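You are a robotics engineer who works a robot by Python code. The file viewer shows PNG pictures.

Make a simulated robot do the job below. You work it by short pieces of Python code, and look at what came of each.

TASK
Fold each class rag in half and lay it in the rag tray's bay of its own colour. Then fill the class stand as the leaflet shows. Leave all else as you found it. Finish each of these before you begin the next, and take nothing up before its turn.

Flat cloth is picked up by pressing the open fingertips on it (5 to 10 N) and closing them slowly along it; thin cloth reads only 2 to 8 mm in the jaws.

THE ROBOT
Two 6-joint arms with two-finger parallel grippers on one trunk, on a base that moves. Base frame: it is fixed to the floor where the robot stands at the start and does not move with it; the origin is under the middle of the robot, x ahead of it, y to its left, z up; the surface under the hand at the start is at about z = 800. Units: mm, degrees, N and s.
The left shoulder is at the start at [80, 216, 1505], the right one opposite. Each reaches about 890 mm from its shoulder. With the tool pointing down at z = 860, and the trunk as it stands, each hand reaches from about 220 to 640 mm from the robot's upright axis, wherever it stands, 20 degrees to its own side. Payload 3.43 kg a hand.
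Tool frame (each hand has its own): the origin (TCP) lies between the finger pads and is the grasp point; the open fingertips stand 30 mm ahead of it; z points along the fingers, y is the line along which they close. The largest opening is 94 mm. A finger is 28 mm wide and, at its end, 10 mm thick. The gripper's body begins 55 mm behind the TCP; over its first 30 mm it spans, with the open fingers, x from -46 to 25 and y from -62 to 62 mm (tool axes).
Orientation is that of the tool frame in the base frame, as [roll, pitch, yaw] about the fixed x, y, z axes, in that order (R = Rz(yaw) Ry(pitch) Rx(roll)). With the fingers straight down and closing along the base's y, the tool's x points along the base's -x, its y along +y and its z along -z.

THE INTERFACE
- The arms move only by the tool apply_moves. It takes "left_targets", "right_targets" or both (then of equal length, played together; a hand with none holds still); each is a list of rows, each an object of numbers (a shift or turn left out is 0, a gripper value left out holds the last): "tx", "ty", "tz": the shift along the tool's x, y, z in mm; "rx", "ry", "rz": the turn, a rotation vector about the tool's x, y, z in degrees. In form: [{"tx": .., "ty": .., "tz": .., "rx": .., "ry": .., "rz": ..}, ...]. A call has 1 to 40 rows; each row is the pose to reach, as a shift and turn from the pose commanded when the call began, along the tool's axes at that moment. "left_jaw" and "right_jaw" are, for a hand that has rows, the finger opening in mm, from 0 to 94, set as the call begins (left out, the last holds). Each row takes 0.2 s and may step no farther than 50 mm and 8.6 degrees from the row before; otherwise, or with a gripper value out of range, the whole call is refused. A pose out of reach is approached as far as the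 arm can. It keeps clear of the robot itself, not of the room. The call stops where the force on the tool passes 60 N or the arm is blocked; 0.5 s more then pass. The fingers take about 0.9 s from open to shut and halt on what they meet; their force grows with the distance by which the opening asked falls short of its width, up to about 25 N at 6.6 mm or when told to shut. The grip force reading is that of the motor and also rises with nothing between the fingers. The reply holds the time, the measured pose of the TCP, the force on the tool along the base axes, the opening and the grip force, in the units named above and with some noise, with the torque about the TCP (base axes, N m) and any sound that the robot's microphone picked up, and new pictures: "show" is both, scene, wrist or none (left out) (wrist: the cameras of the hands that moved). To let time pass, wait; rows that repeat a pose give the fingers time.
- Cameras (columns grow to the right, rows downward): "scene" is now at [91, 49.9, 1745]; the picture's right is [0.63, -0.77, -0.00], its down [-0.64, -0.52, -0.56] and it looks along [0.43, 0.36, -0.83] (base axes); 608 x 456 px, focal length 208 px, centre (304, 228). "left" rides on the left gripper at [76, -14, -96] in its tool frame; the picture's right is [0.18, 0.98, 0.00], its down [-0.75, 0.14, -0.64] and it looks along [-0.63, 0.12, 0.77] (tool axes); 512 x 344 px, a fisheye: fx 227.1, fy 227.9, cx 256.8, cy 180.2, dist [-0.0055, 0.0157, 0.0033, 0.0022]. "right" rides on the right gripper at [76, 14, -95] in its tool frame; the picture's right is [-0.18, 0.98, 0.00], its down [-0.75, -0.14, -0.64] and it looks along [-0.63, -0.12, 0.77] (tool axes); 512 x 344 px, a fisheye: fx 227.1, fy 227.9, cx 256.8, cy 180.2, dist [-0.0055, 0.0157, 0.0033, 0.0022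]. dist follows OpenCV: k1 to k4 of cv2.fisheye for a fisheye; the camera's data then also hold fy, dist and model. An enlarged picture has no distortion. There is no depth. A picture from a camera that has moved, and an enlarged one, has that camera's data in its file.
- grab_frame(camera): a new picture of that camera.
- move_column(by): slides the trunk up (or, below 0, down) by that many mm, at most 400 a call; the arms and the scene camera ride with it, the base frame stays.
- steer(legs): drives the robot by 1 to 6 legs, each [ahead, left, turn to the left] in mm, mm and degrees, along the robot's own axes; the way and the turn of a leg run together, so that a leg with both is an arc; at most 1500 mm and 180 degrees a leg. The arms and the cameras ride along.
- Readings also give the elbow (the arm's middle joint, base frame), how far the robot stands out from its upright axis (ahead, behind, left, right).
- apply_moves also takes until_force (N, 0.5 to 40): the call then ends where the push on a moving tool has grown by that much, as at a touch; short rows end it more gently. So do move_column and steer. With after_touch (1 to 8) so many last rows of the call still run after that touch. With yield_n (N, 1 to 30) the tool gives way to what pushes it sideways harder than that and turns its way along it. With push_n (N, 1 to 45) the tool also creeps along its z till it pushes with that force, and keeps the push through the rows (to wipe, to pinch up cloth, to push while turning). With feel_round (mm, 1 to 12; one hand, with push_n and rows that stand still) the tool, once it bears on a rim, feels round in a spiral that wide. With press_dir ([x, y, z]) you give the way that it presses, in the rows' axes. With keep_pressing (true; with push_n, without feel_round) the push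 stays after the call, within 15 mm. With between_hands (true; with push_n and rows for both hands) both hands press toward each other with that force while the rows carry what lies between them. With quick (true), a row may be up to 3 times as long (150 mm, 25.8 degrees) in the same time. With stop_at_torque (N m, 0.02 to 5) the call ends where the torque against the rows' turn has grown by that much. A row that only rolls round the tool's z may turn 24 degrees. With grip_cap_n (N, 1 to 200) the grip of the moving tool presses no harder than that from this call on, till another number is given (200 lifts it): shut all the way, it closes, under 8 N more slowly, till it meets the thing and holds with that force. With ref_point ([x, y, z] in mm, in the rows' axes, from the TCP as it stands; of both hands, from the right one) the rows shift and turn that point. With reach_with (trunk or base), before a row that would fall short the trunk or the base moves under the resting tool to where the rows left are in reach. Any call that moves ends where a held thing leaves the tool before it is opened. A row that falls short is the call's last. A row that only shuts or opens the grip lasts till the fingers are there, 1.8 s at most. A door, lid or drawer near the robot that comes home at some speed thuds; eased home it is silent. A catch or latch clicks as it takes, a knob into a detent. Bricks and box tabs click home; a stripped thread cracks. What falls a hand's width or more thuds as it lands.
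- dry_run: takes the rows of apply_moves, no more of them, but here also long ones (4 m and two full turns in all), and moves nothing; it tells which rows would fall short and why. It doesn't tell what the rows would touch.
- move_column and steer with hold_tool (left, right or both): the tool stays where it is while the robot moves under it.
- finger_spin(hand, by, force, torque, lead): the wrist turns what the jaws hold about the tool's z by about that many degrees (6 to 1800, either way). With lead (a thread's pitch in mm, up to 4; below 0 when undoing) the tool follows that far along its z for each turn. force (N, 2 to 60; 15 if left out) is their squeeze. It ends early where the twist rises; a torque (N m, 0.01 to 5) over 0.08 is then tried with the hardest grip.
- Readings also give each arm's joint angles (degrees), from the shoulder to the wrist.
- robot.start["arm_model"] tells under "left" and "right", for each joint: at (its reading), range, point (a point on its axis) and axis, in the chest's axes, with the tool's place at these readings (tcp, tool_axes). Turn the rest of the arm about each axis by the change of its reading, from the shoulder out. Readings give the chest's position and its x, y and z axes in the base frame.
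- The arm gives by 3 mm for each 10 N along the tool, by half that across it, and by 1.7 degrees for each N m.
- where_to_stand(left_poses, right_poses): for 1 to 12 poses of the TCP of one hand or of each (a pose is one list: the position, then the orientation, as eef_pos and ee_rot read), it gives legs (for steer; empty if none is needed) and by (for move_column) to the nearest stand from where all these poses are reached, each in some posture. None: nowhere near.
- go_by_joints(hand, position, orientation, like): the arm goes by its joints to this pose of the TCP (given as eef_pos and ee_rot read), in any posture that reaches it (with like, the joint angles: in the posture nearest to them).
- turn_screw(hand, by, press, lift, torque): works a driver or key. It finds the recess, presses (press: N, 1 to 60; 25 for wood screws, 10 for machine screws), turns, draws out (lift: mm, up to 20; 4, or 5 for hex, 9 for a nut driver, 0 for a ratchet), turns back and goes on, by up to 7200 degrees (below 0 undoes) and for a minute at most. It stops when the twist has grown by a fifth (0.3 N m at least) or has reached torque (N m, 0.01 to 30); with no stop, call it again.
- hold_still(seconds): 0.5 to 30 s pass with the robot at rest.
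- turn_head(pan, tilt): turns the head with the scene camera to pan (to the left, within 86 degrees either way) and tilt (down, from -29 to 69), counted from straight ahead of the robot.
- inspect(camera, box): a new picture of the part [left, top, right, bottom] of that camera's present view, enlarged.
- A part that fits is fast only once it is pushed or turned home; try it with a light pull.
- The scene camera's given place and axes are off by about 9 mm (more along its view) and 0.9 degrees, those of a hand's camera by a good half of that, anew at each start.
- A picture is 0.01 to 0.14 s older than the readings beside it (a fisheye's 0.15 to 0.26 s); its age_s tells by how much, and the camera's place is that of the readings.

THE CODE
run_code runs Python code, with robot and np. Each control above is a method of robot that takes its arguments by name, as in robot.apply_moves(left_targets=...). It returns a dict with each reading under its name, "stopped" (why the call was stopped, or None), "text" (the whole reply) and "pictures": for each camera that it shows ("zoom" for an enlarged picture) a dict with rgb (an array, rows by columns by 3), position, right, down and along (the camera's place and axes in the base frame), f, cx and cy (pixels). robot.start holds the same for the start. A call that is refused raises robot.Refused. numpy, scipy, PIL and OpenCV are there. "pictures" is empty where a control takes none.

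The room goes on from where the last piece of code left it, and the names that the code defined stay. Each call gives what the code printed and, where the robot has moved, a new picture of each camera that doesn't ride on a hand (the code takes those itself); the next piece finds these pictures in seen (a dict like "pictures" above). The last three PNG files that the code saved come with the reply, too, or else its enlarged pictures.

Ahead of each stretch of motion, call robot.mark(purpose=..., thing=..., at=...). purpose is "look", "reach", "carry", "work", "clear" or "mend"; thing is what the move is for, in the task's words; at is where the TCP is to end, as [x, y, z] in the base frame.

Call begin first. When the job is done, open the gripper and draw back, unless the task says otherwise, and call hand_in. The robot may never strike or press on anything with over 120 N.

Request:
begin()

```text
The code runs in /workdir/runs/start0.
time_s: 0.0
left_eef_pos: [390.5, 414.9, 1036.1]
left_ee_rot: [-180.0, 0.0, 180.0]
left_wrist_force: [0.1, -0.5, 0.1]
left_ft_torque: [0.0, 0.03, 0.0]
left_gripper_width: 94.1
left_grip_force: 0.1
left_joint angles: [32.7, 4.1, 0.0, 109.7, 0.0, -113.8, -32.8]
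left_elbow: [133.0, 246.8, 1147.9]
right_eef_pos: [528.6, 46.2, 1024.3]
right_ee_rot: [179.9, 0.0, -179.9]
right_wrist_force: [-0.2, 0.5, 0.3]
right_ft_torque: [-0.02, 0.01, 0.01]
right_gripper_width: 94.0
right_grip_force: 0.1
right_joint angles: [-30.2, 27.7, 0.0, 73.9, 0.0, -101.5, 30.2]
right_elbow: [253.3, -116.1, 1202.4]
trunk travel left (down, up): [-836.0, 4.0]
robot x, y, heading: [3.7, -2.7, 0.1]
stands out: [582.0, 332.0, 477.0, 311.0]
chest position: [-0.4, 0.2, 1505.6]
chest axes: [[1.0, 0.0, -0.0002], [0.0, 1.0, -0.0001], [0.0002, 0.0001, 1.0]]
head pan, tilt: [39.3, 55.8]
at 0 s; pictures: scene
```

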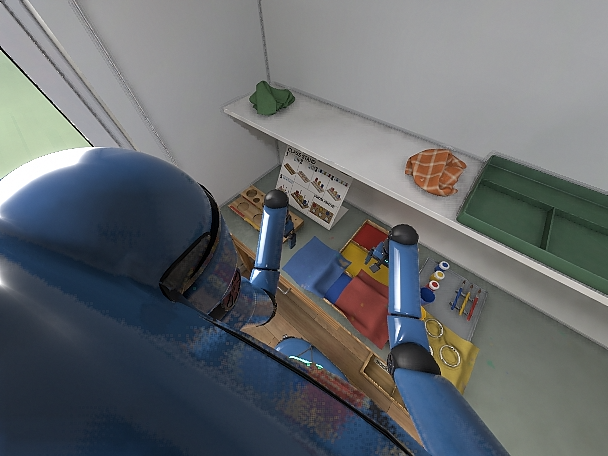

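```python
from PIL import Image
import os, json
print(robot.start.keys())
print(robot.start['arm_model'])
def save(p,name,scale=1):
    im=Image.fromarray(p['rgb'])
    if scale!=1: im=im.resize((int(im.width*scale),int(im.height*scale)),Image.LANCZOS)
    im.save(name)
r=robot.inspect(camera='scene',box=[270,135,360,235]); print(r['text']); z1=r['pictures']['zoom']; save(z1,'a.png')
print({k:v for k,v in z1.items() if k!='rgb'}, z1['rgb'].shape)
L0=robot.grab_frame(camera='left')['pictures']['left']; save(L0,'b.png',2)
R0=robot.grab_frame(camera='right')['pictures']['right']; save(R0,'c.png',2)
print({k:v for k,v in L0.items() if k!='rgb'})
```

```text
dict_keys(['stopped', 'text', 'time_s', 'left_eef_pos', 'left_ee_rot', 'left_wrist_force', 'left_ft_torque', 'left_gripper_width', 'left_grip_force', 'left_joint angles', 'left_elbow', 'right_eef_pos', 'right_ee_rot', 'right_wrist_force', 'right_ft_torque', 'right_gripper_width', 'right_grip_force', 'right_joint angles', 'right_elbow', 'trunk travel left (down, up)', 'robot x, y, heading', 'stands out', 'chest position', 'chest axes', 'head pan, tilt', 'pictures', 'arm_model'])
{'left': {'at': [32.74, 4.13, 0.0, 109.66, -0.02, -113.79, -32.76], 'range': [[-107.0, 107.0], [-66.0, 124.0], [0.0, 0.0], [2.0, 147.0], [-164.0, 164.0], [-115.0, 115.0], [-172.0, 172.0]], 'point': [[79.7, 215.5, 102.1], [79.7, 215.5, 0.2], [86.3, 219.7, -108.2], [132.8, 249.6, -358.6], [223.6, 308.0, -351.4], [389.8, 414.8, -264.3], [389.8, 414.8, -334.3]], 'axis': [[-0.0002, -0.0001, 1.0], [0.5408, -0.8412, 0.0], [0.0, 0.0, 0.0], [0.5408, -0.8412, 0.0], [-0.7696, -0.4948, -0.4036], [0.5409, -0.8411, -0.0002], [-0.0001, -0.0003, 1.0]], 'slides': [False, False, False, False, False, False, False], 'tcp': [389.8, 414.9, -469.3], 'tool_axes': [[-1.0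, 0.0002, -0.0001], [0.0002, 1.0, 0.0003], [0.0001, 0.0003, -1.0]]}, 'right': {'at': [-30.16, 27.66, 0.0, 73.86, 0.0, -101.53, 30.15], 'range': [[-107.0, 107.0], [-66.0, 124.0], [0.0, 0.0], [2.0, 147.0], [-164.0, 164.0], [-115.0, 115.0], [-172.0, 172.0]], 'point': [[79.7, -215.8, 102.1], [79.7, -215.8, 0.2], [123.4, -190.4, -96.1], [253.6, -114.7, -303.6], [346.1, -61.0, -319.5], [529.0, 45.3, -276.3], [529.0, 45.3, -346.3]], 'axis': [[0.0002, 0.0001, -1.0], [0.5024, -0.8647, 0.0], [0.0, 0.0, 0.0], [0.5024, -0.8647, 0.0], [0.8472, 0.4922, 0.2], [0.5024, -0.8647, 0.0001], [0.0002, 0.0, -1.0]], 'slides': [False, False, False, False, False, False, False], 'tcp': [529.1, 45.3, -481.3], 'tool_axes': [[-1.0, 0.0, -0.0002], [0.0, 1.0, 0.0], [0.0002, 0.0, -1.0]]}}
4.56 times; it has an f, cx and cy of its own
{'position': array([  91. ,   49.9, 1745. ]), 'right': array([ 6.338e-01, -7.735e-01, -1.000e-04]), 'down': array([-0.6397, -0.5241, -0.5622]), 'along': array([ 0.4348,  0.3564, -0.827 ]), 'f': 949.9, 'cx': 253.8, 'cy': 424.1, 'age_s': 0.125} (456, 608, 3)
{'position': array([ 313.4,  400.6, 1131.3]), 'right': array([-1.828e-01,  9.832e-01, -5.000e-04]), 'down': array([0.7548, 0.1407, 0.6407]), 'along': array([ 0.6299,  0.1168, -0.7678]), 'f': 227.1, 'cx': 256.8, 'cy': 180.2, 'fy': 227.9, 'dist': array([-0.0055,  0.0157,  0.0033,  0.0022]), 'model': 'fisheye', 'age_s': 0.201}
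at 0 s; pictures: a.png, b.png, c.png
```

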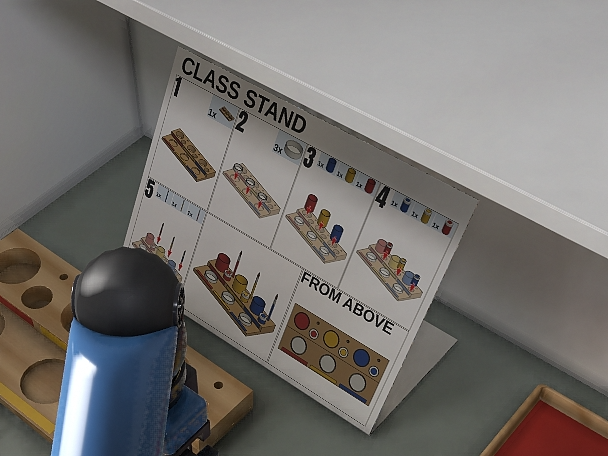

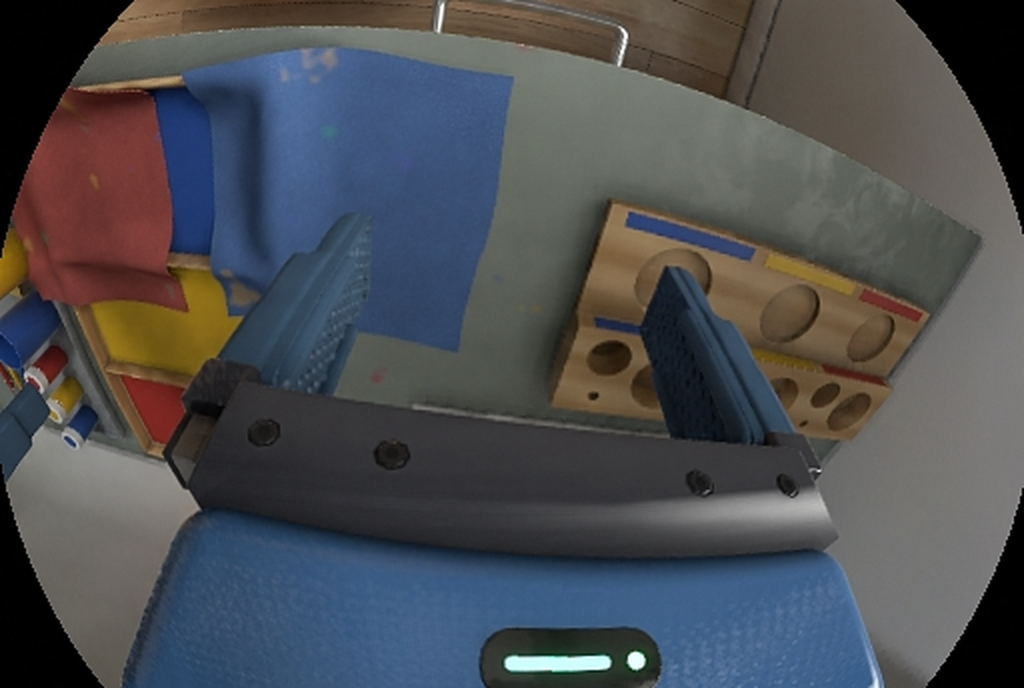

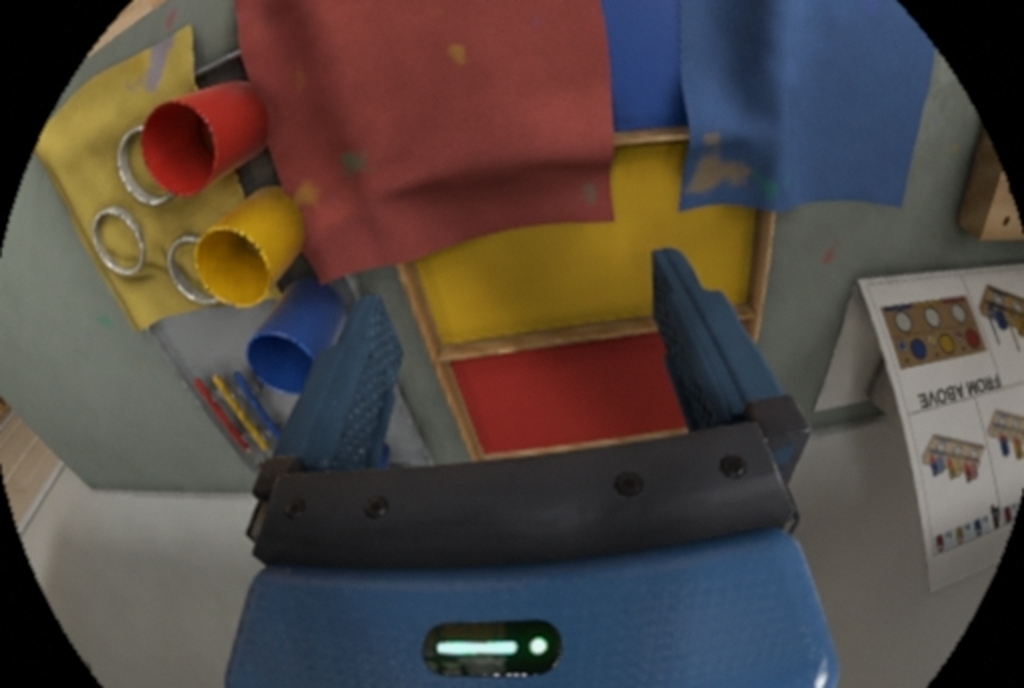

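```python
def zoom(cam,box,name=None,scale=1):
    p=robot.inspect(camera=cam,box=box)['pictures']['zoom']
    if name: save(p,name,scale)
    return p
za=zoom('scene',[280,142,355,198],'a.png',2)
zb=zoom('scene',[270,170,345,226],'b.png',2)
zc=zoom('scene',[370,250,510,400],'c.png',2)
```

```text
at 0 s; pictures: a.png, b.png, c.png
```

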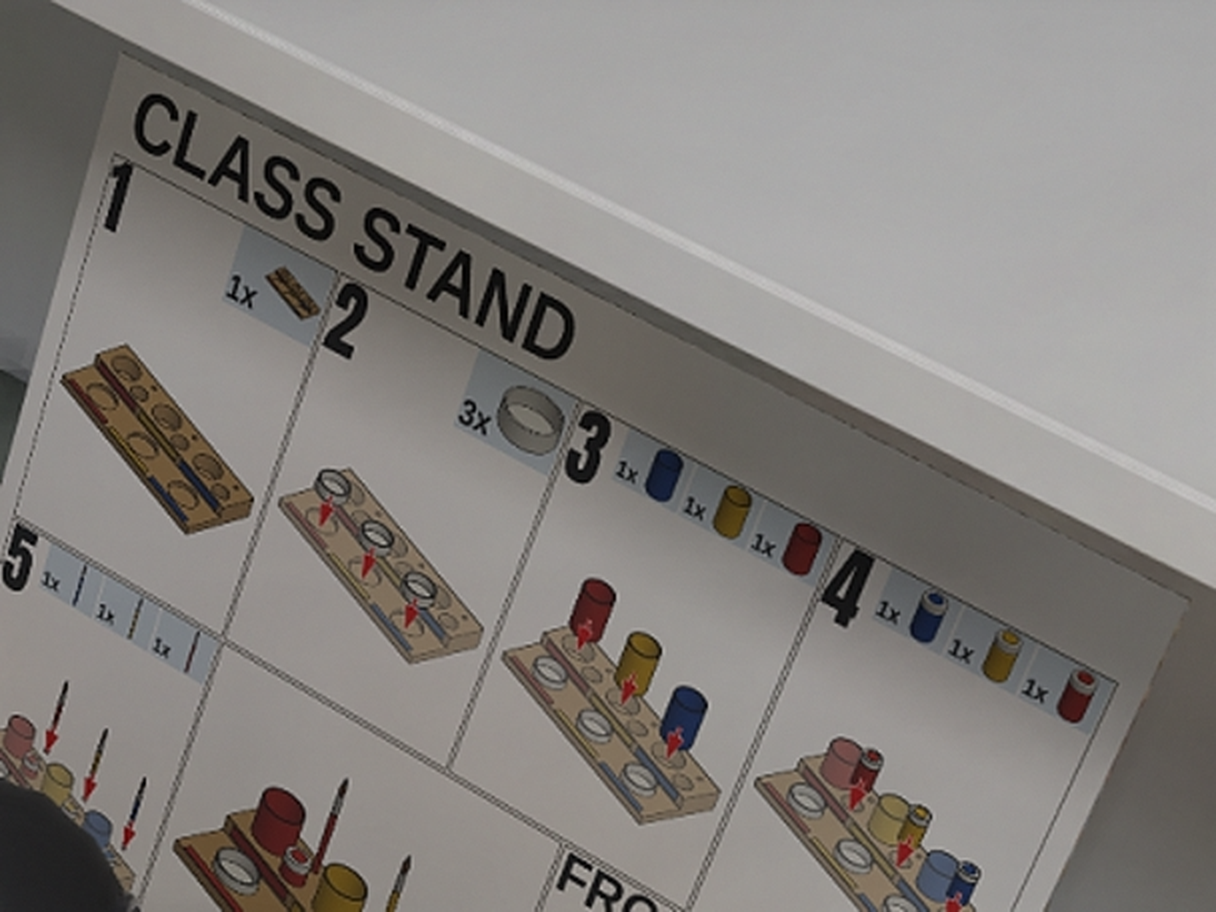

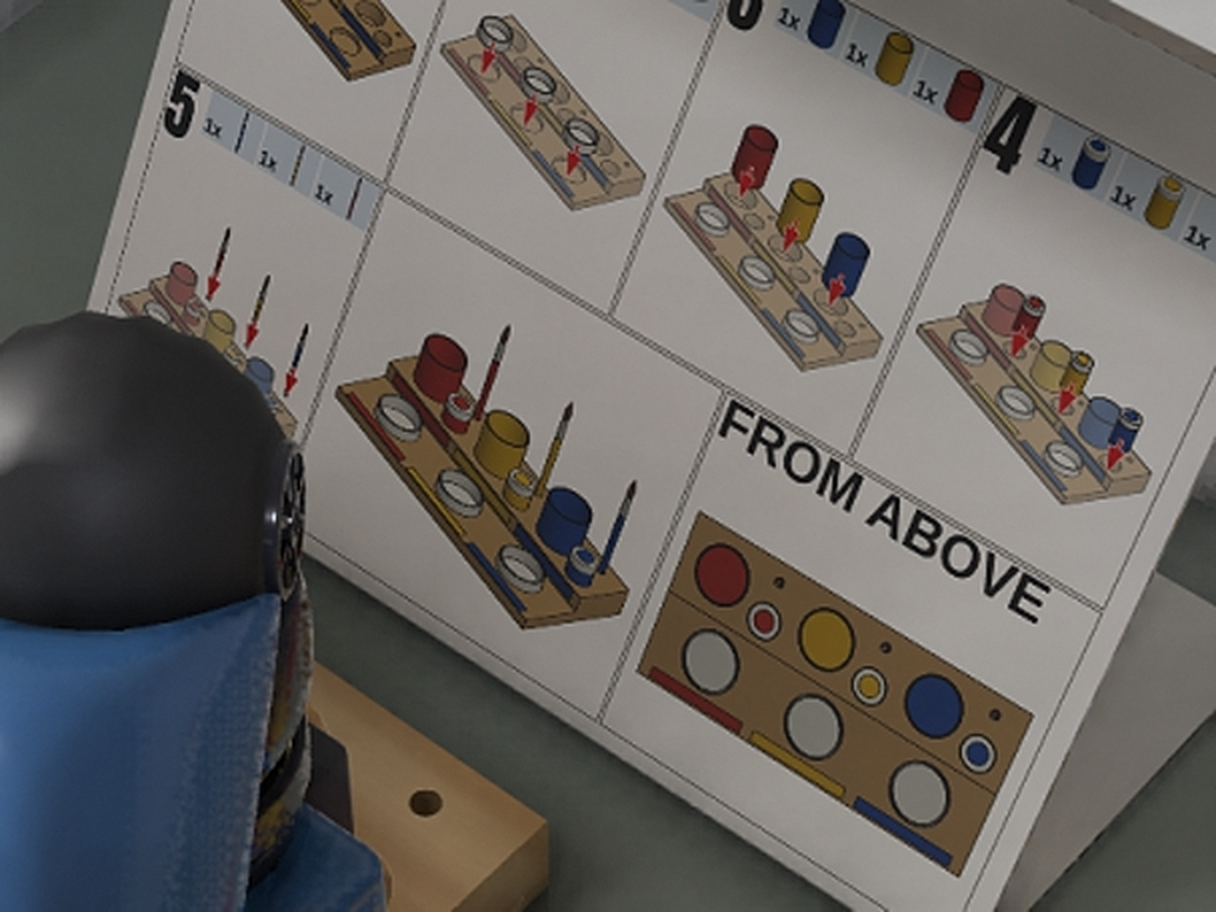

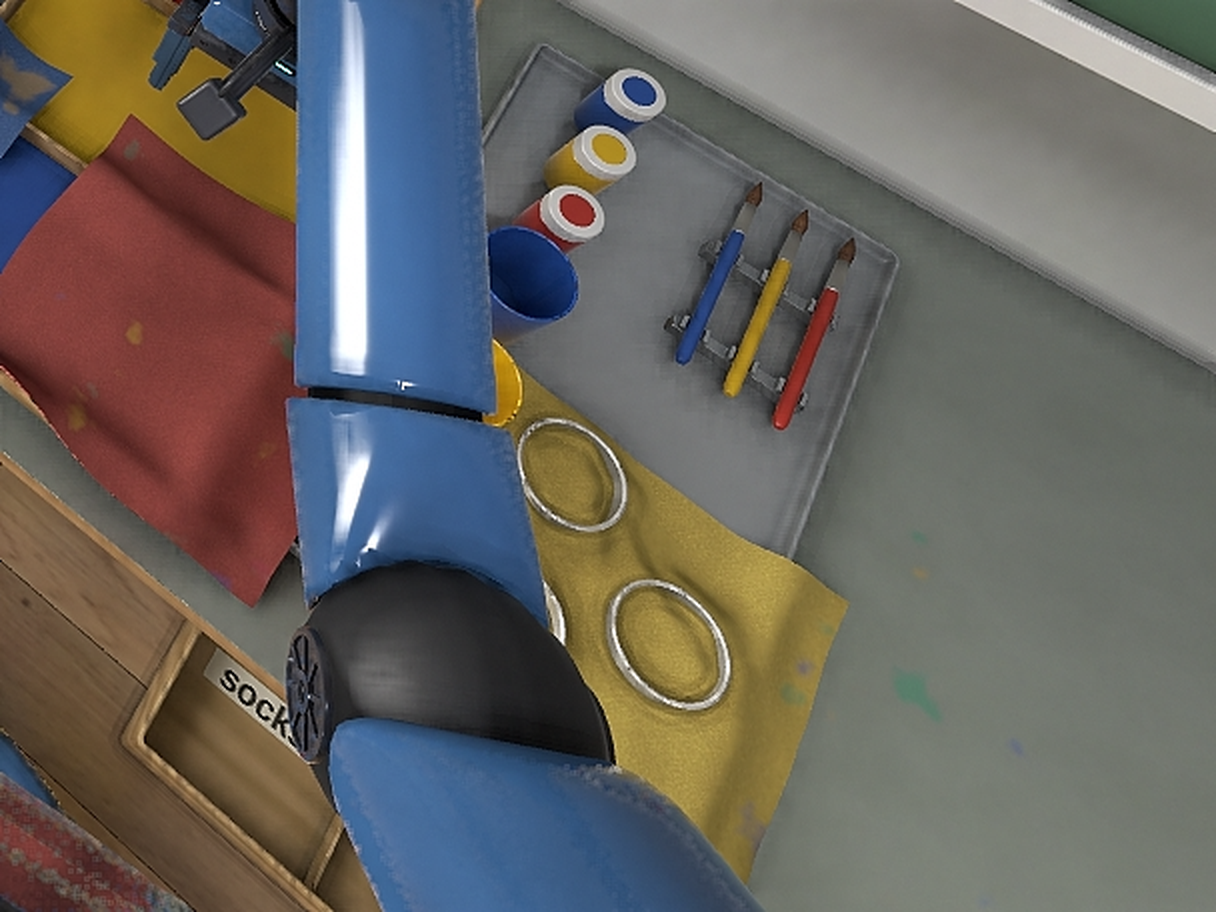

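```python
za=zoom('scene',[410,305,485,385],'a.png',2)
zb=zoom('right',[10,0,170,180],'b.png',2)
zc=zoom('scene',[270,210,410,360],'c.png',2)
```

```text
at 0 s; pictures: a.png, b.png, c.png
```

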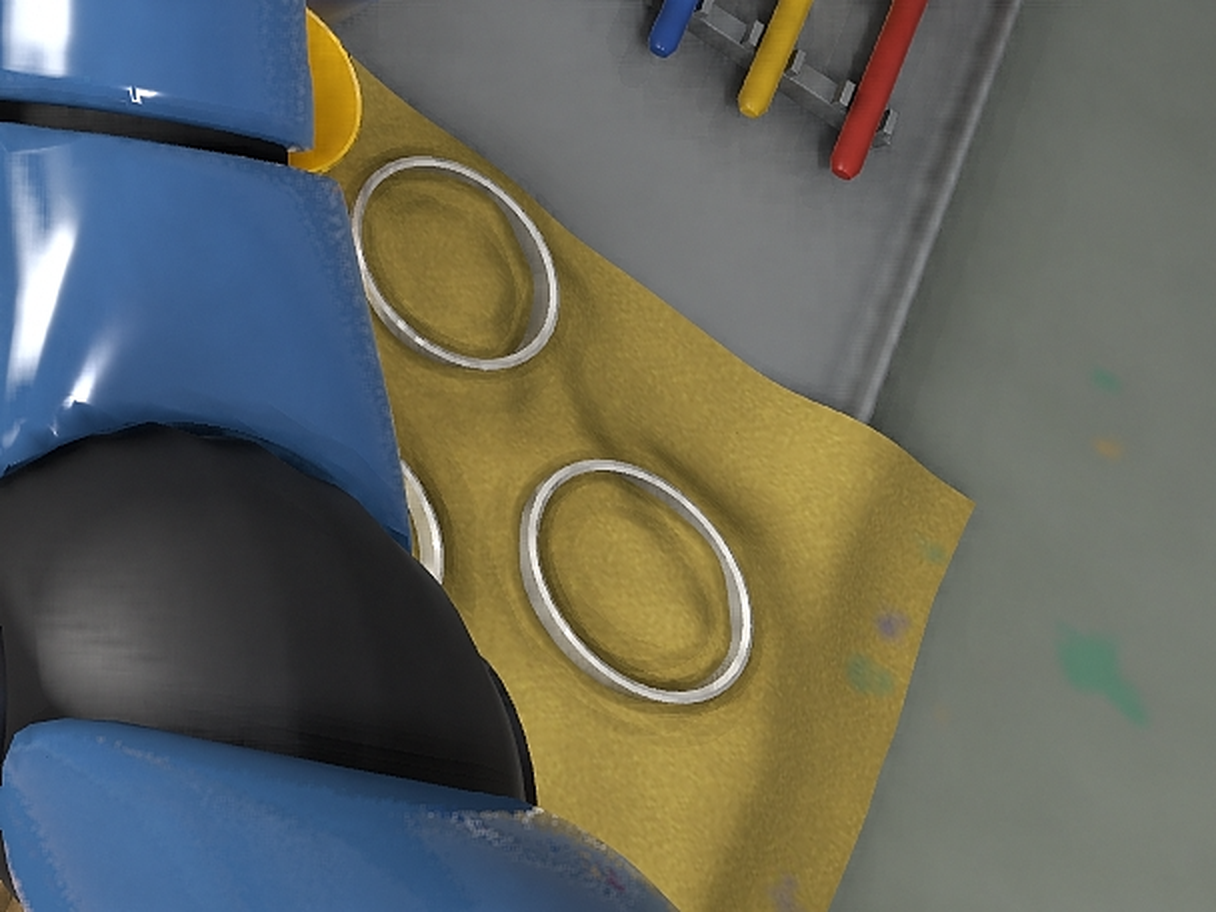

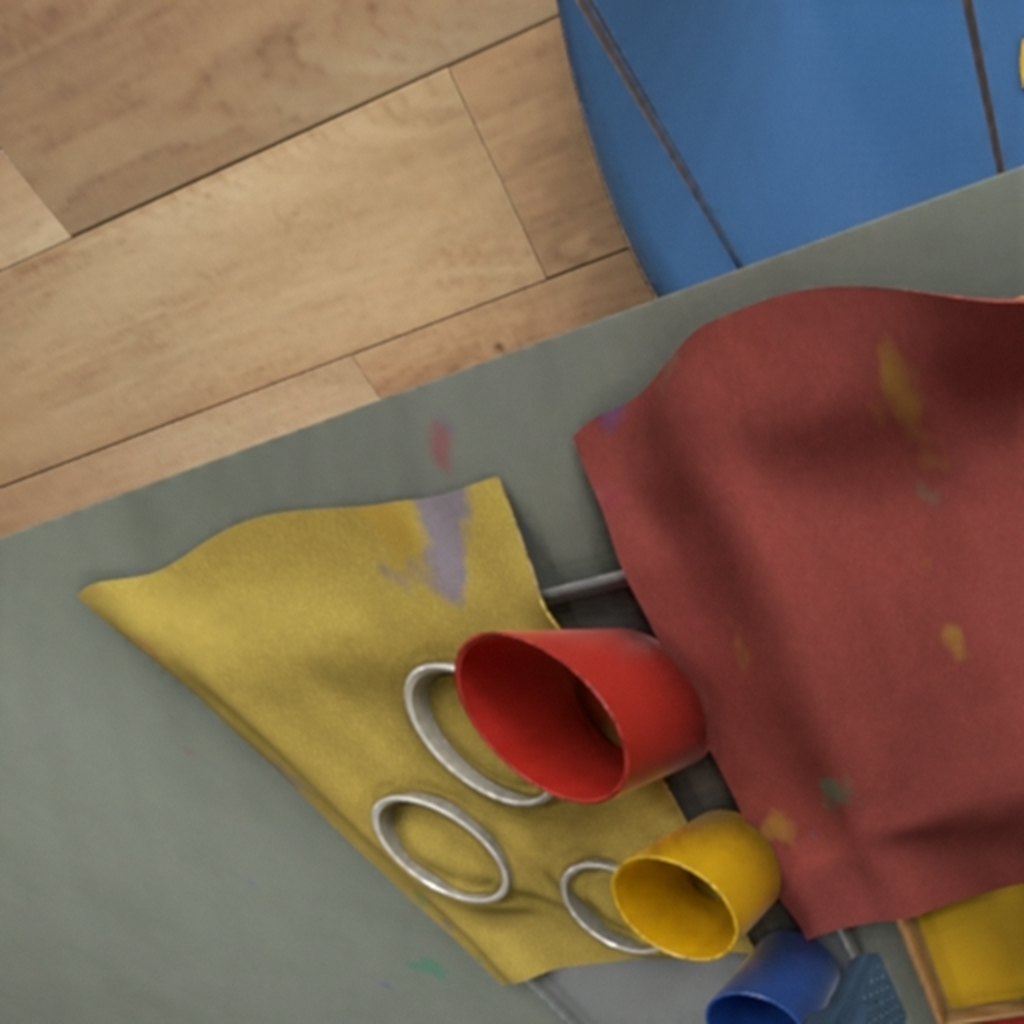

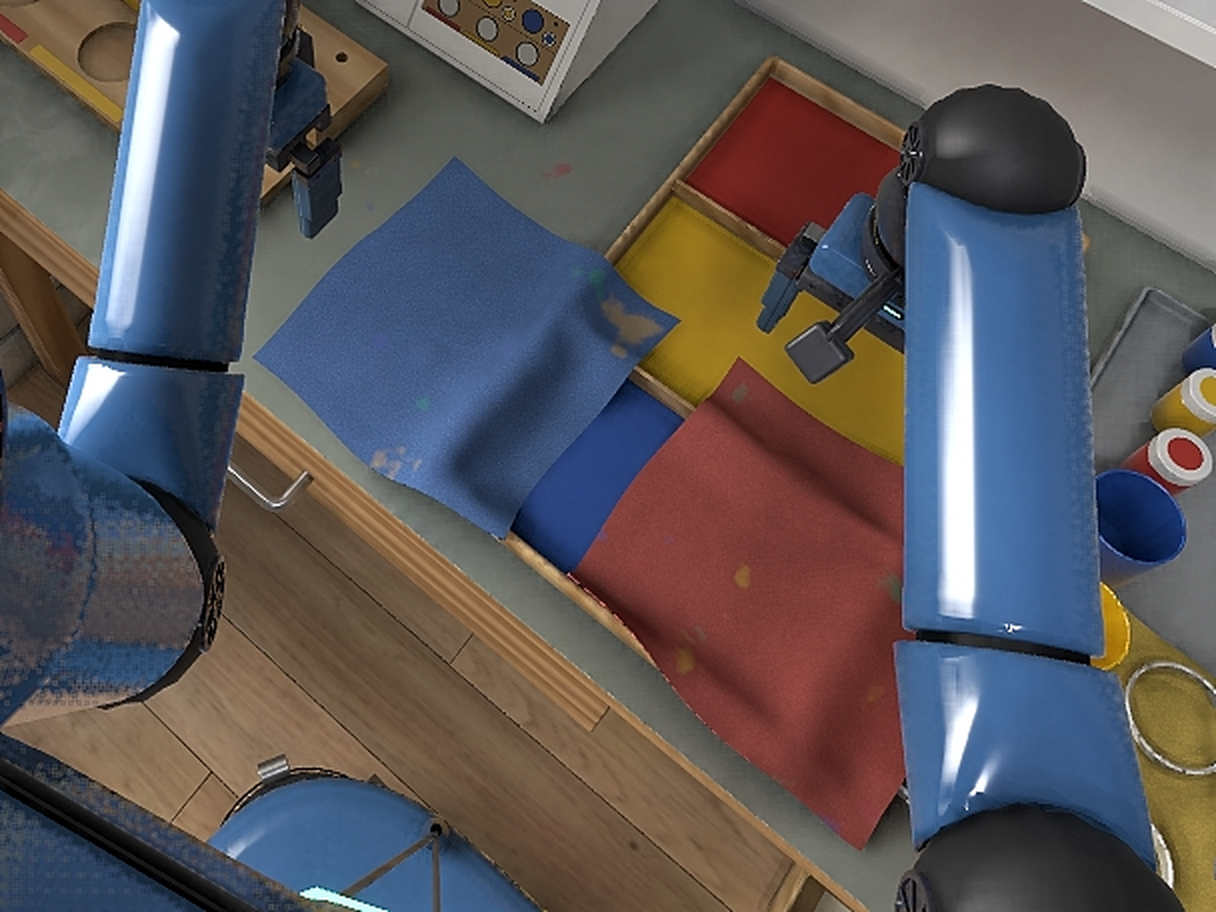

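```python
import cv2
from scipy.spatial.transform import Rotation as Rot
from PIL import ImageDraw
np.set_printoptions(precision=1,suppress=True,linewidth=160)
def axes(p): return np.array([p['right'],p['down'],p['along']],float)
def proj(p,P):
    P=np.asarray(P,float); c=(P-p['position'])@axes(p).T
    if p.get('model')=='fisheye':
        r=np.hypot(c[...,0],c[...,1])+1e-9; th=np.arctan2(r,c[...,2]); k=p['dist']
        td=th*(1+k[0]*th**2+k[1]*th**4+k[2]*th**6+k[3]*th**8)
        return np.stack([p['cx']+p['f']*td*c[...,0]/r,p['cy']+p['fy']*td*c[...,1]/r],-1)
    z=np.maximum(c[...,2],1e-6)
    return np.stack([p['cx']+p['f']*c[...,0]/z,p['cy']+p['f']*c[...,1]/z],-1)
def ray(p,uv):
    u,v=uv
    if p.get('model')=='fisheye':
        x=(u-p['cx'])/p['f'];y=(v-p['cy'])/p['fy'];td=np.hypot(x,y)+1e-12;k=p['dist'];th=td
        for _ in range(30): th=td/(1+k[0]*th**2+k[1]*th**4+k[2]*th**6+k[3]*th**8)
        c=np.array([np.sin(th)*x/td,np.sin(th)*y/td,np.cos(th)])
    else: c=np.array([(u-p['cx'])/p['f'],(v-p['cy'])/p['f'],1])
    d=c@axes(p); return d/np.linalg.norm(d)
def hit(p,uv,z):
    d=ray(p,uv); return p['position']+d*(z-p['position'][2])/d[2]
def tri(*obs):
    A=np.zeros((3,3));b=np.zeros(3)
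    for p,uv in obs:
        d=ray(p,uv);M=np.eye(3)-np.outer(d,d);A+=M;b+=M@p['position']
    X=np.linalg.solve(A,b)
    return X,[float(np.linalg.norm(np.cross(X-p['position'],ray(p,uv)))) for p,uv in obs]
def top(ps,z,x0,x1,y0,y1,s=1.5,name=None,grid=50,marks=()):
    if isinstance(ps,dict): ps=[ps]
    H=int((x1-x0)*s);W=int((y1-y0)*s)
    X,Y=np.meshgrid(x1-(np.arange(H)+.5)/s,y1-(np.arange(W)+.5)/s,indexing='ij')
    P=np.stack([X,Y,np.full_like(X,z)],-1)
    out=np.zeros((H,W,3),np.uint8)
    for p in ps:
        uv=(proj(p,P)-0.5).astype(np.float32); h,w=p['rgb'].shape[:2]
        im=cv2.remap(p['rgb'],uv[...,0],uv[...,1],cv2.INTER_CUBIC)
        m=(uv[...,0]>=1)&(uv[...,0]<w-2)&(uv[...,1]>=1)&(uv[...,1]<h-2)
        out[m]=im[m]
    im=Image.fromarray(out); d=ImageDraw.Draw(im,'RGBA')
    if grid:
        for x in range(int(np.ceil(x0/grid))*grid,int(x1)+1,grid):
            d.line([(0,(x1-x)*s),(W,(x1-x)*s)],fill=(255,255,255,60)); d.text((2,(x1-x)*s-11),str(x),fill=(0,255,255))
        for y in range(int(np.ceil(y0/grid))*grid,int(y1)+1,grid):
            d.line([((y1-y)*s,0),((y1-y)*s,H)],fill=(255,255,255,60)); d.text(((y1-y)*s+2,2),str(y),fill=(0,255,255))
    for m in marks:
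        u,v=(y1-m[1])*s,(x1-m[0])*s
        if len(m)>2: r=m[2]*s; d.ellipse([u-r,v-r,u+r,v+r],outline=(0,255,0,255))
        d.line([(u-4,v),(u+4,v)],fill=(0,255,0,255));d.line([(u,v-4),(u,v+4)],fill=(0,255,0,255))
    if name: im.save(name)
    return im
def mosaic(cam,box,step=(100,75)):
    ps=[]
    for u in range(box[0],box[2],step[0]-6):
        for v in range(box[1],box[3],step[1]-6):
            ps.append(zoom(cam,[u,v,min(u+step[0],608),min(v+step[1],456)]))
    return ps
S0=robot.start['pictures']['scene']
M0=mosaic('scene',[210,150,540,420])
top([S0]+M0,800,200,850,-600,900,1.1,'a.png')
top(R0,800,200,850,-450,500,1.5,'b.png')
top(L0,800,200,850,-100,900,1.5,'c.png')
```

```text
at 0 s; pictures: a.png, b.png, c.png
```

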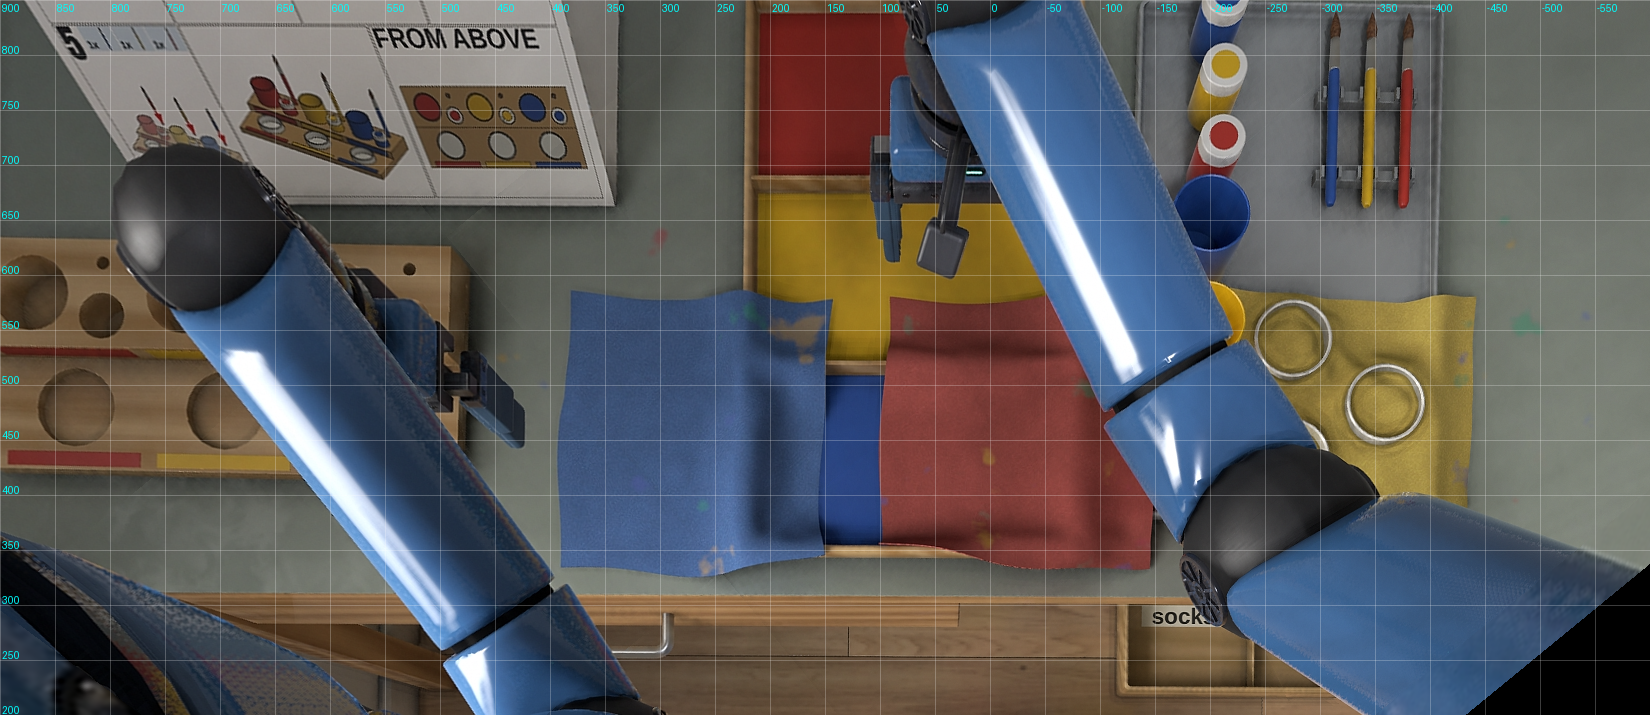

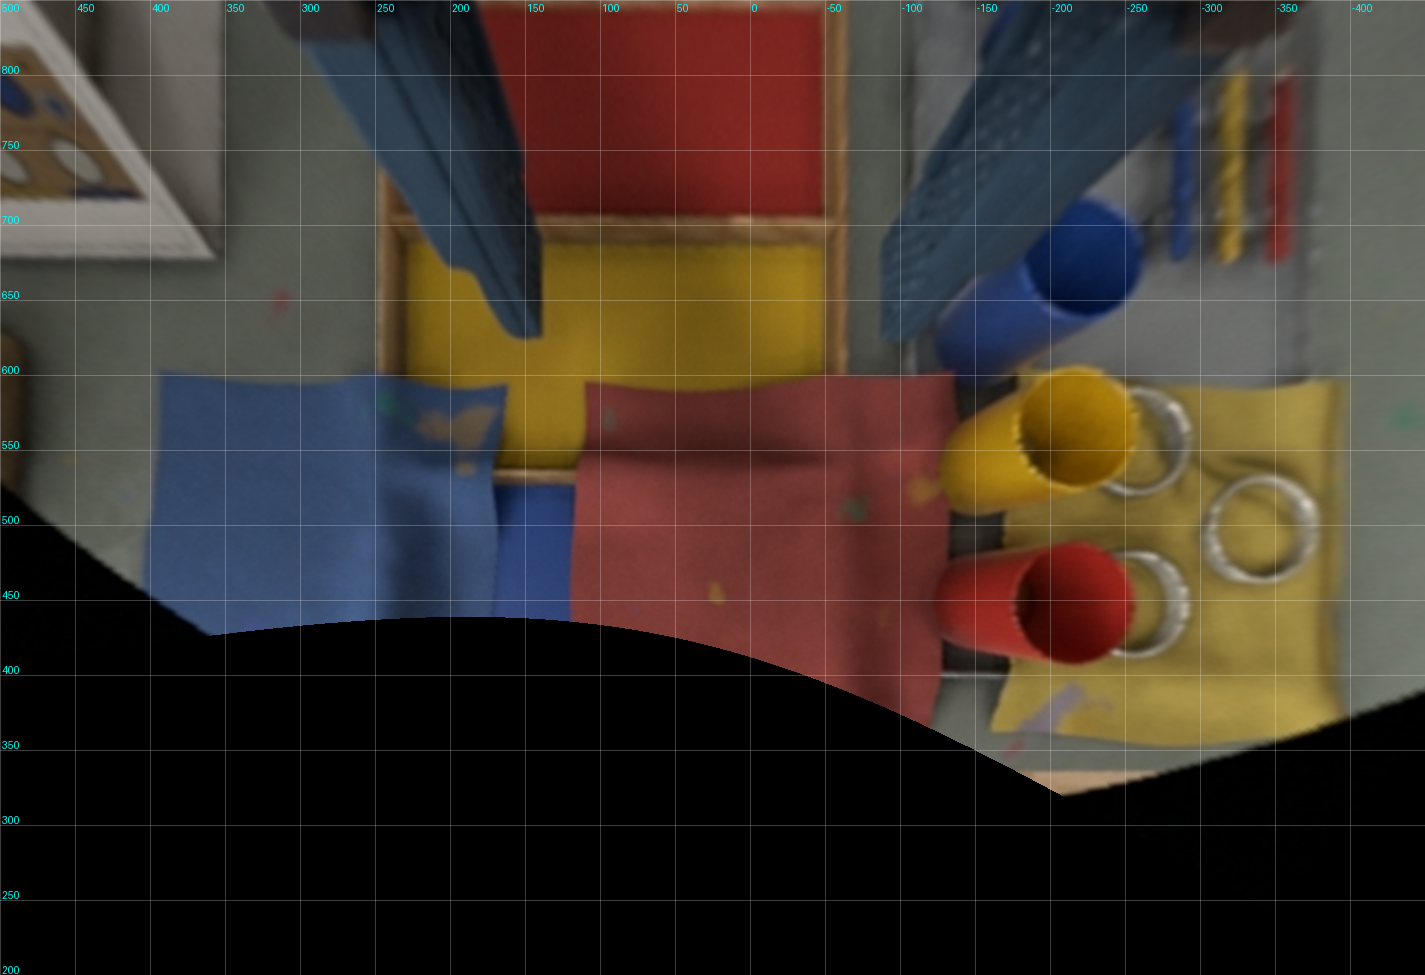

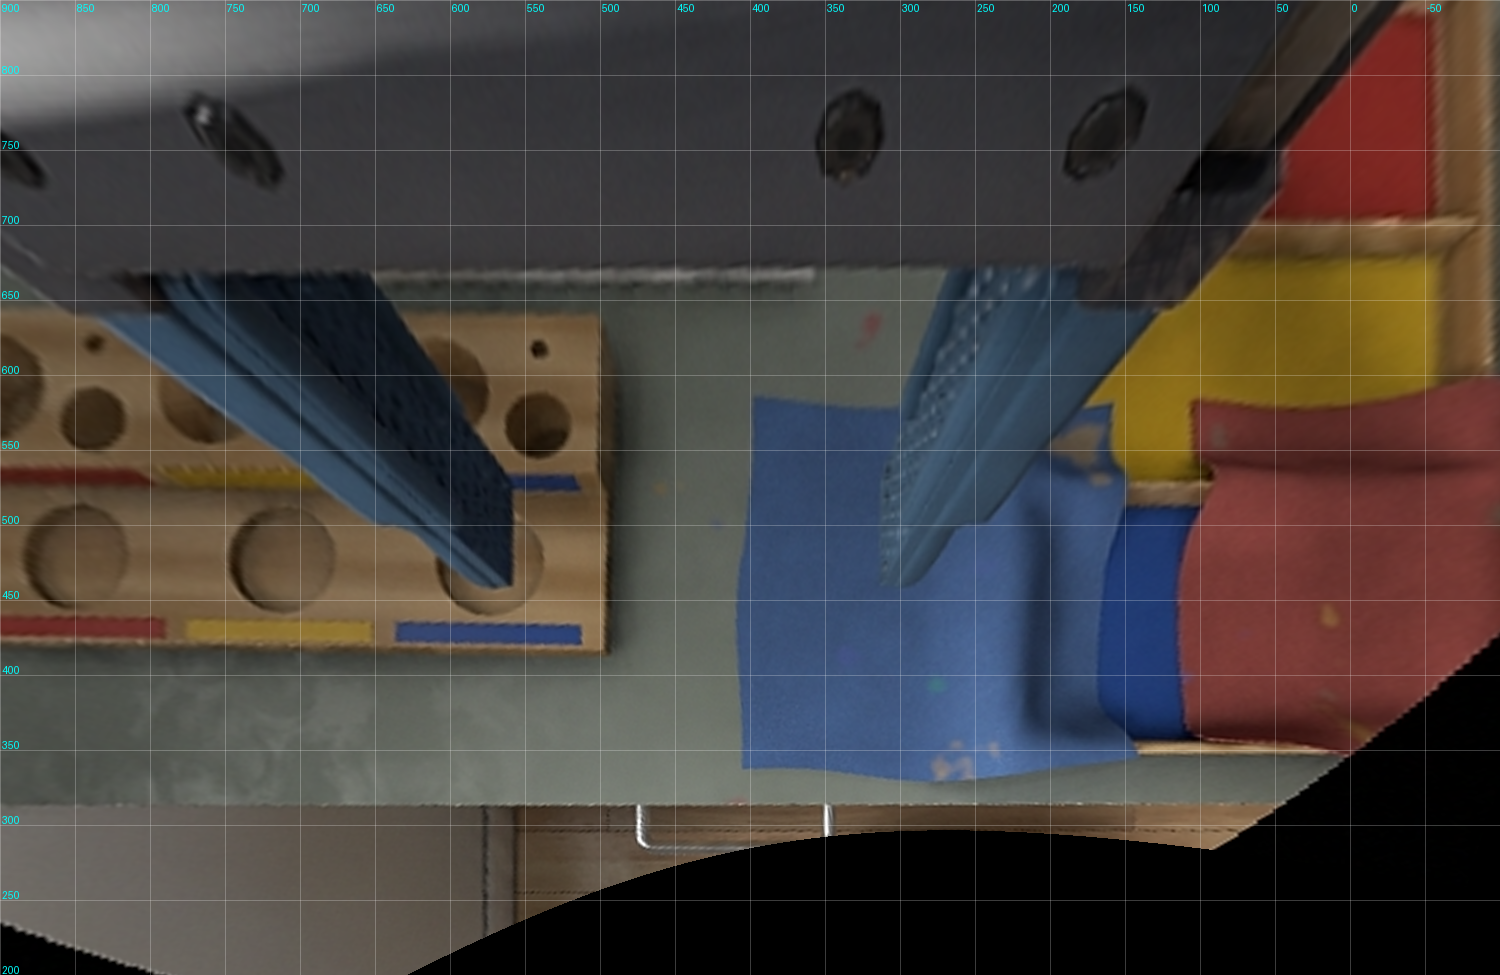

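```python
za=zoom('right',[60,30,170,130],'a.png',1.5)
zb=zoom('right',[90,80,200,200],'b.png',1.5)
zc=zoom('scene',[200,60,608,366],'c.png',2)
for uv in [(279,163),(500,288),(600,350),(225,207)]: print(uv,hit(S0,uv,800))
```

```text
(279, 163) [900.8 938.7 800. ]
(500, 288) [ 900.2 -449.2  800. ]
(600, 350) [ 876.1 -807.9  800. ]
(225, 207) [408.6 911.9 800. ]
at 0 s; pictures: a.png, b.png, c.png
```

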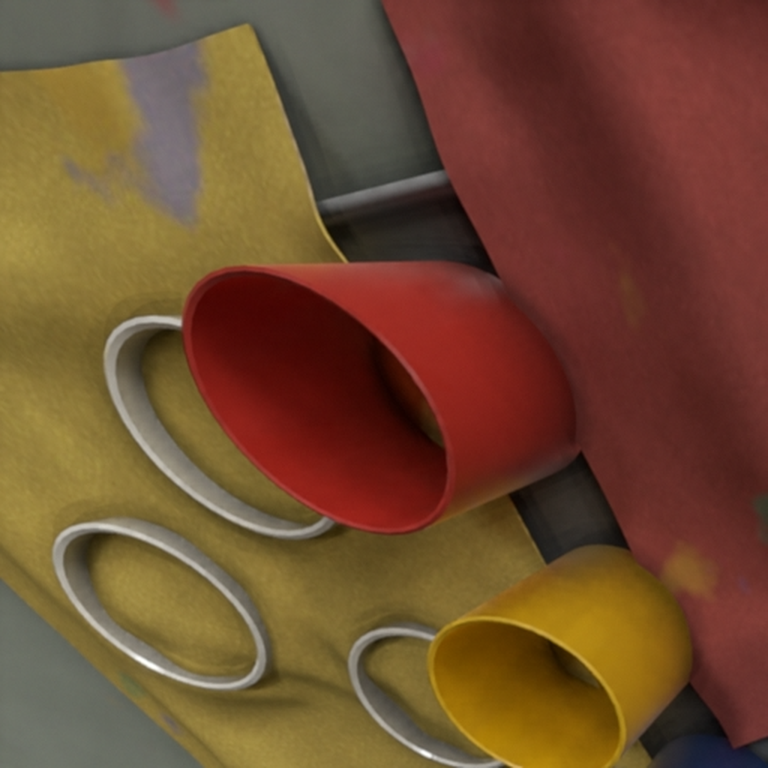

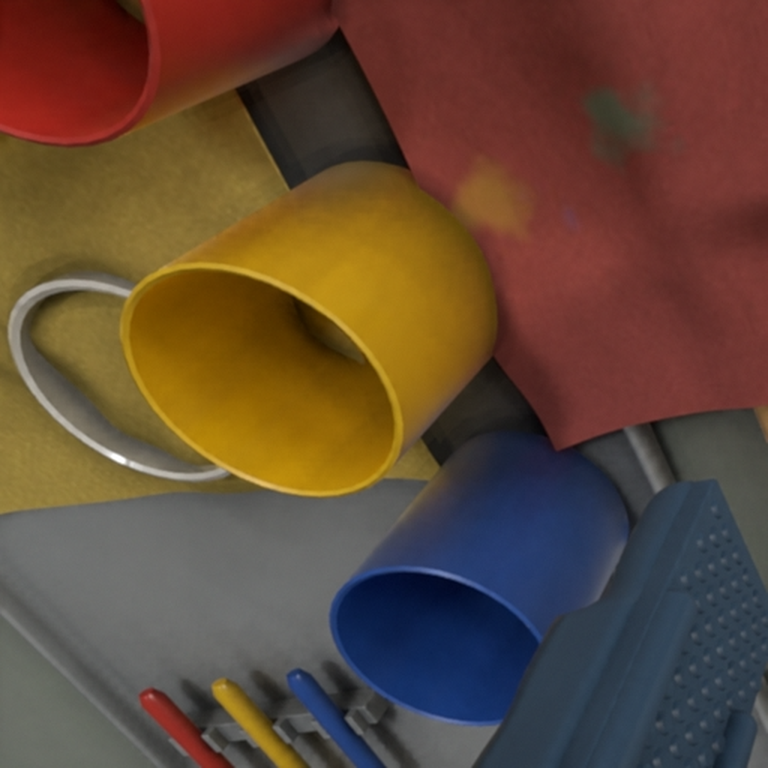

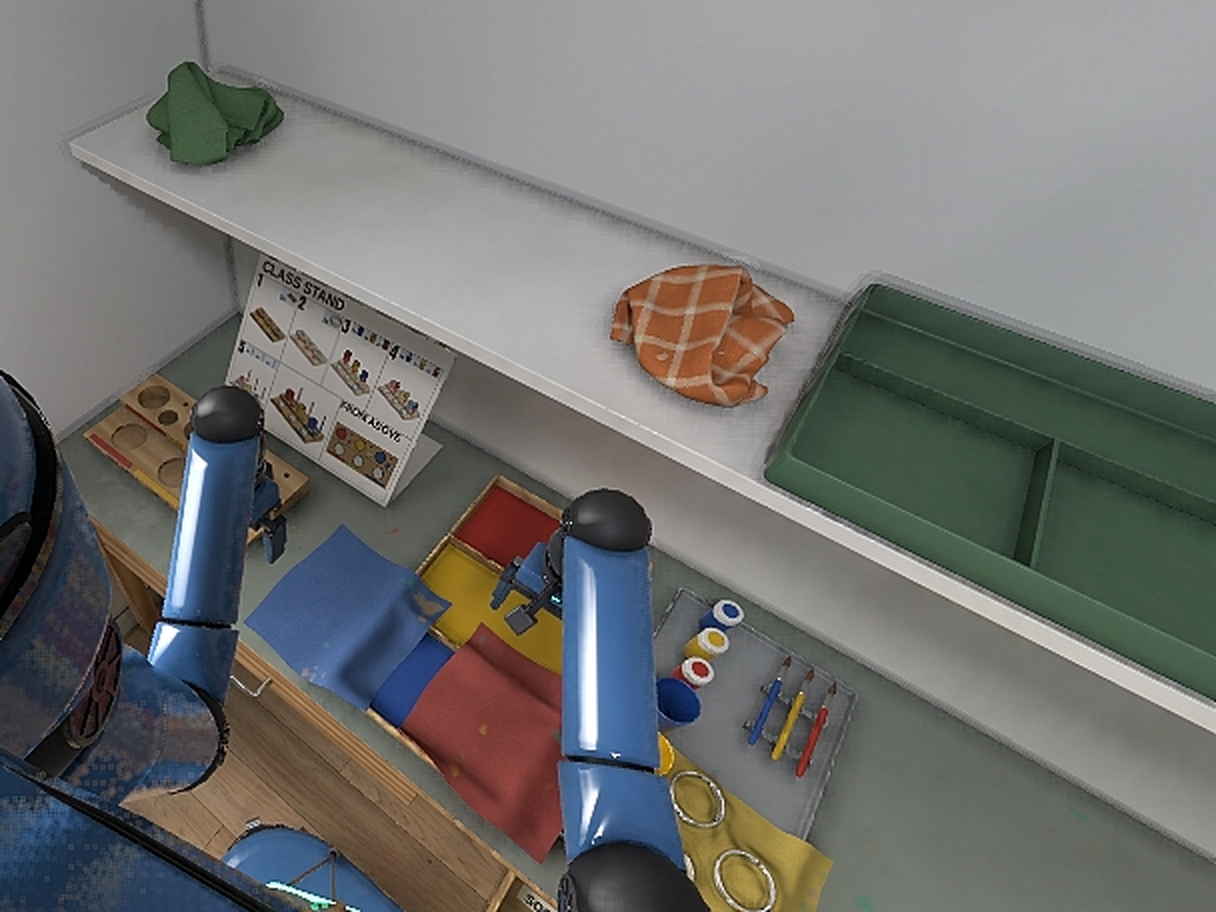

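```python
def hitx(p,uv,x):
    d=ray(p,uv); return p['position']+d*(x-p['position'][0])/d[0]
for uv in [(220,70),(400,138),(700,250)]: print('back',hitx(zc,np.array(uv)/2,905))
for z in (1230,1260):
  for uv in [(70,143),(600,405),(1216,715)]: print('front',hit(zc,np.array(uv)/2,z))
print('bench back',[hit(zc,np.array(uv)/2,800) for uv in [(238,312),(450,432),(900,700),(1200,880),(60,440)]])
# arm model
AM=robot.start['arm_model']
def fk(hand,q,chest=np.array([0,0,1505.6]),Rc=np.eye(3),full=False):
    m=AM[hand]; R=np.eye(3); t=np.zeros(3); pts=[]
    for i in range(7):
        a=np.array(m['axis'][i]); p=np.array(m['point'][i])
        pts.append(chest+Rc@(R@p+t))
        if np.linalg.norm(a)<.5: continue
        Ri=Rot.from_rotvec(a/np.linalg.norm(a)*np.radians(q[i]-m['at'][i])).as_matrix()
        t=R@(p-Ri@p)+t; R=R@Ri
    P=chest+Rc@(R@np.array(m['tcp'])+t); T=Rc@R@np.array(m['tool_axes']).T
    return (P,T,pts) if full else (P,T)
for h in ('left','right'):
    P,T,pts=fk(h,AM[h]['at'],full=True); print(h,P,T); pts=np.array(pts)
    print(np.linalg.norm(pts[3]-pts[1]),np.linalg.norm(pts[5]-pts[3]),np.linalg.norm(P-pts[5]))
    P,T,pts=fk(h,[0]*7,full=True); print(P,T,np.array(pts))
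print(robot.start['text'])
```

```text
back [ 905.   910.9 1293.1]
back [ 905.   547.5 1294.4]
back [ 905.   111.2 1297.5]
front [ 662.9 1030.4 1230. ]
front [ 668.1  102.7 1230. ]
front [ 665.5 -430.9 1230. ]
front [ 629.6  973.3 1260. ]
front [ 634.5   99.7 1260. ]
front [ 632.  -402.9 1260. ]
bench back [array([891.7, 922.1, 800. ]), array([892.5, 346.5, 800. ]), array([ 871.3, -463.1,  800. ]), array([ 860.1, -816.1,  800. ]), array([387.5, 930.4, 800. ])]
left [ 389.8  414.9 1036.3] [[-1.  0.  0.]
 [ 0.  1.  0.]
 [-0.  0. -1.]]
364.3073702246497 319.7382210496581 205.00002439024246
[ 79.8 215.6 620.8] [[-1. -0.  0.]
 [-0.  1.  0.]
 [-0.  0. -1.]] [[  79.7  215.5 1607.7]
 [  79.7  215.5 1505.8]
 [  79.7  215.5 1397.1]
 [ 116.8  215.5 1143.4]
 [  79.8  215.6 1041.7]
 [  79.8  215.5  825.8]
 [  79.8  215.5  755.8]]
right [ 529.1   45.3 1024.3] [[-1.  0.  0.]
 [ 0.  1.  0.]
 [-0.  0. -1.]]
364.3581479808019 319.67241044544335 205.00002439024246
[  80.1 -215.6  620.8] [[-1.  0.  0.]
 [ 0.  1.  0.]
 [-0.  0. -1.]] [[  79.7 -215.8 1607.7]
 [  79.7 -215.8 1505.8]
 [  79.8 -215.8 1397. ]
 [ 116.8 -215.7 1143.3]
 [  79.9 -215.7 1041.7]
 [  80.  -215.7  825.8]
 [  80.  -215.6  755.8]]
time_s: 0.0
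left_eef_pos: [390.5, 414.9, 1036.1]
left_ee_rot: [-180.0, 0.0, 180.0]
left_wrist_force: [0.1, -0.5, 0.1]
left_ft_torque: [0.0, 0.03, 0.0]
left_gripper_width: 94.1
left_grip_force: 0.1
left_joint angles: [32.7, 4.1, 0.0, 109.7, 0.0, -113.8, -32.8]
left_elbow: [133.0, 246.8, 1147.9]
right_eef_pos: [528.6, 46.2, 1024.3]
right_ee_rot: [179.9, 0.0, -179.9]
right_wrist_force: [-0.2, 0.5, 0.3]
right_ft_torque: [-0.02, 0.01, 0.01]
right_gripper_width: 94.0
right_grip_force: 0.1
right_joint angles: [-30.2, 27.7, 0.0, 73.9, 0.0, -101.5, 30.2]
right_elbow: [253.3, -116.1, 1202.4]
trunk travel left (down, up): [-836.0, 4.0]
robot x, y, heading: [3.7, -2.7, 0.1]
stands out: [582.0, 332.0, 477.0, 311.0]
chest position: [-0.4, 0.2, 1505.6]
chest axes: [[1.0, 0.0, -0.0002], [0.0, 1.0, -0.0001], [0.0002, 0.0001, 1.0]]
head pan, tilt: [39.3, 55.8]
at 0 s; pictures: none, as the robot has not moved
```

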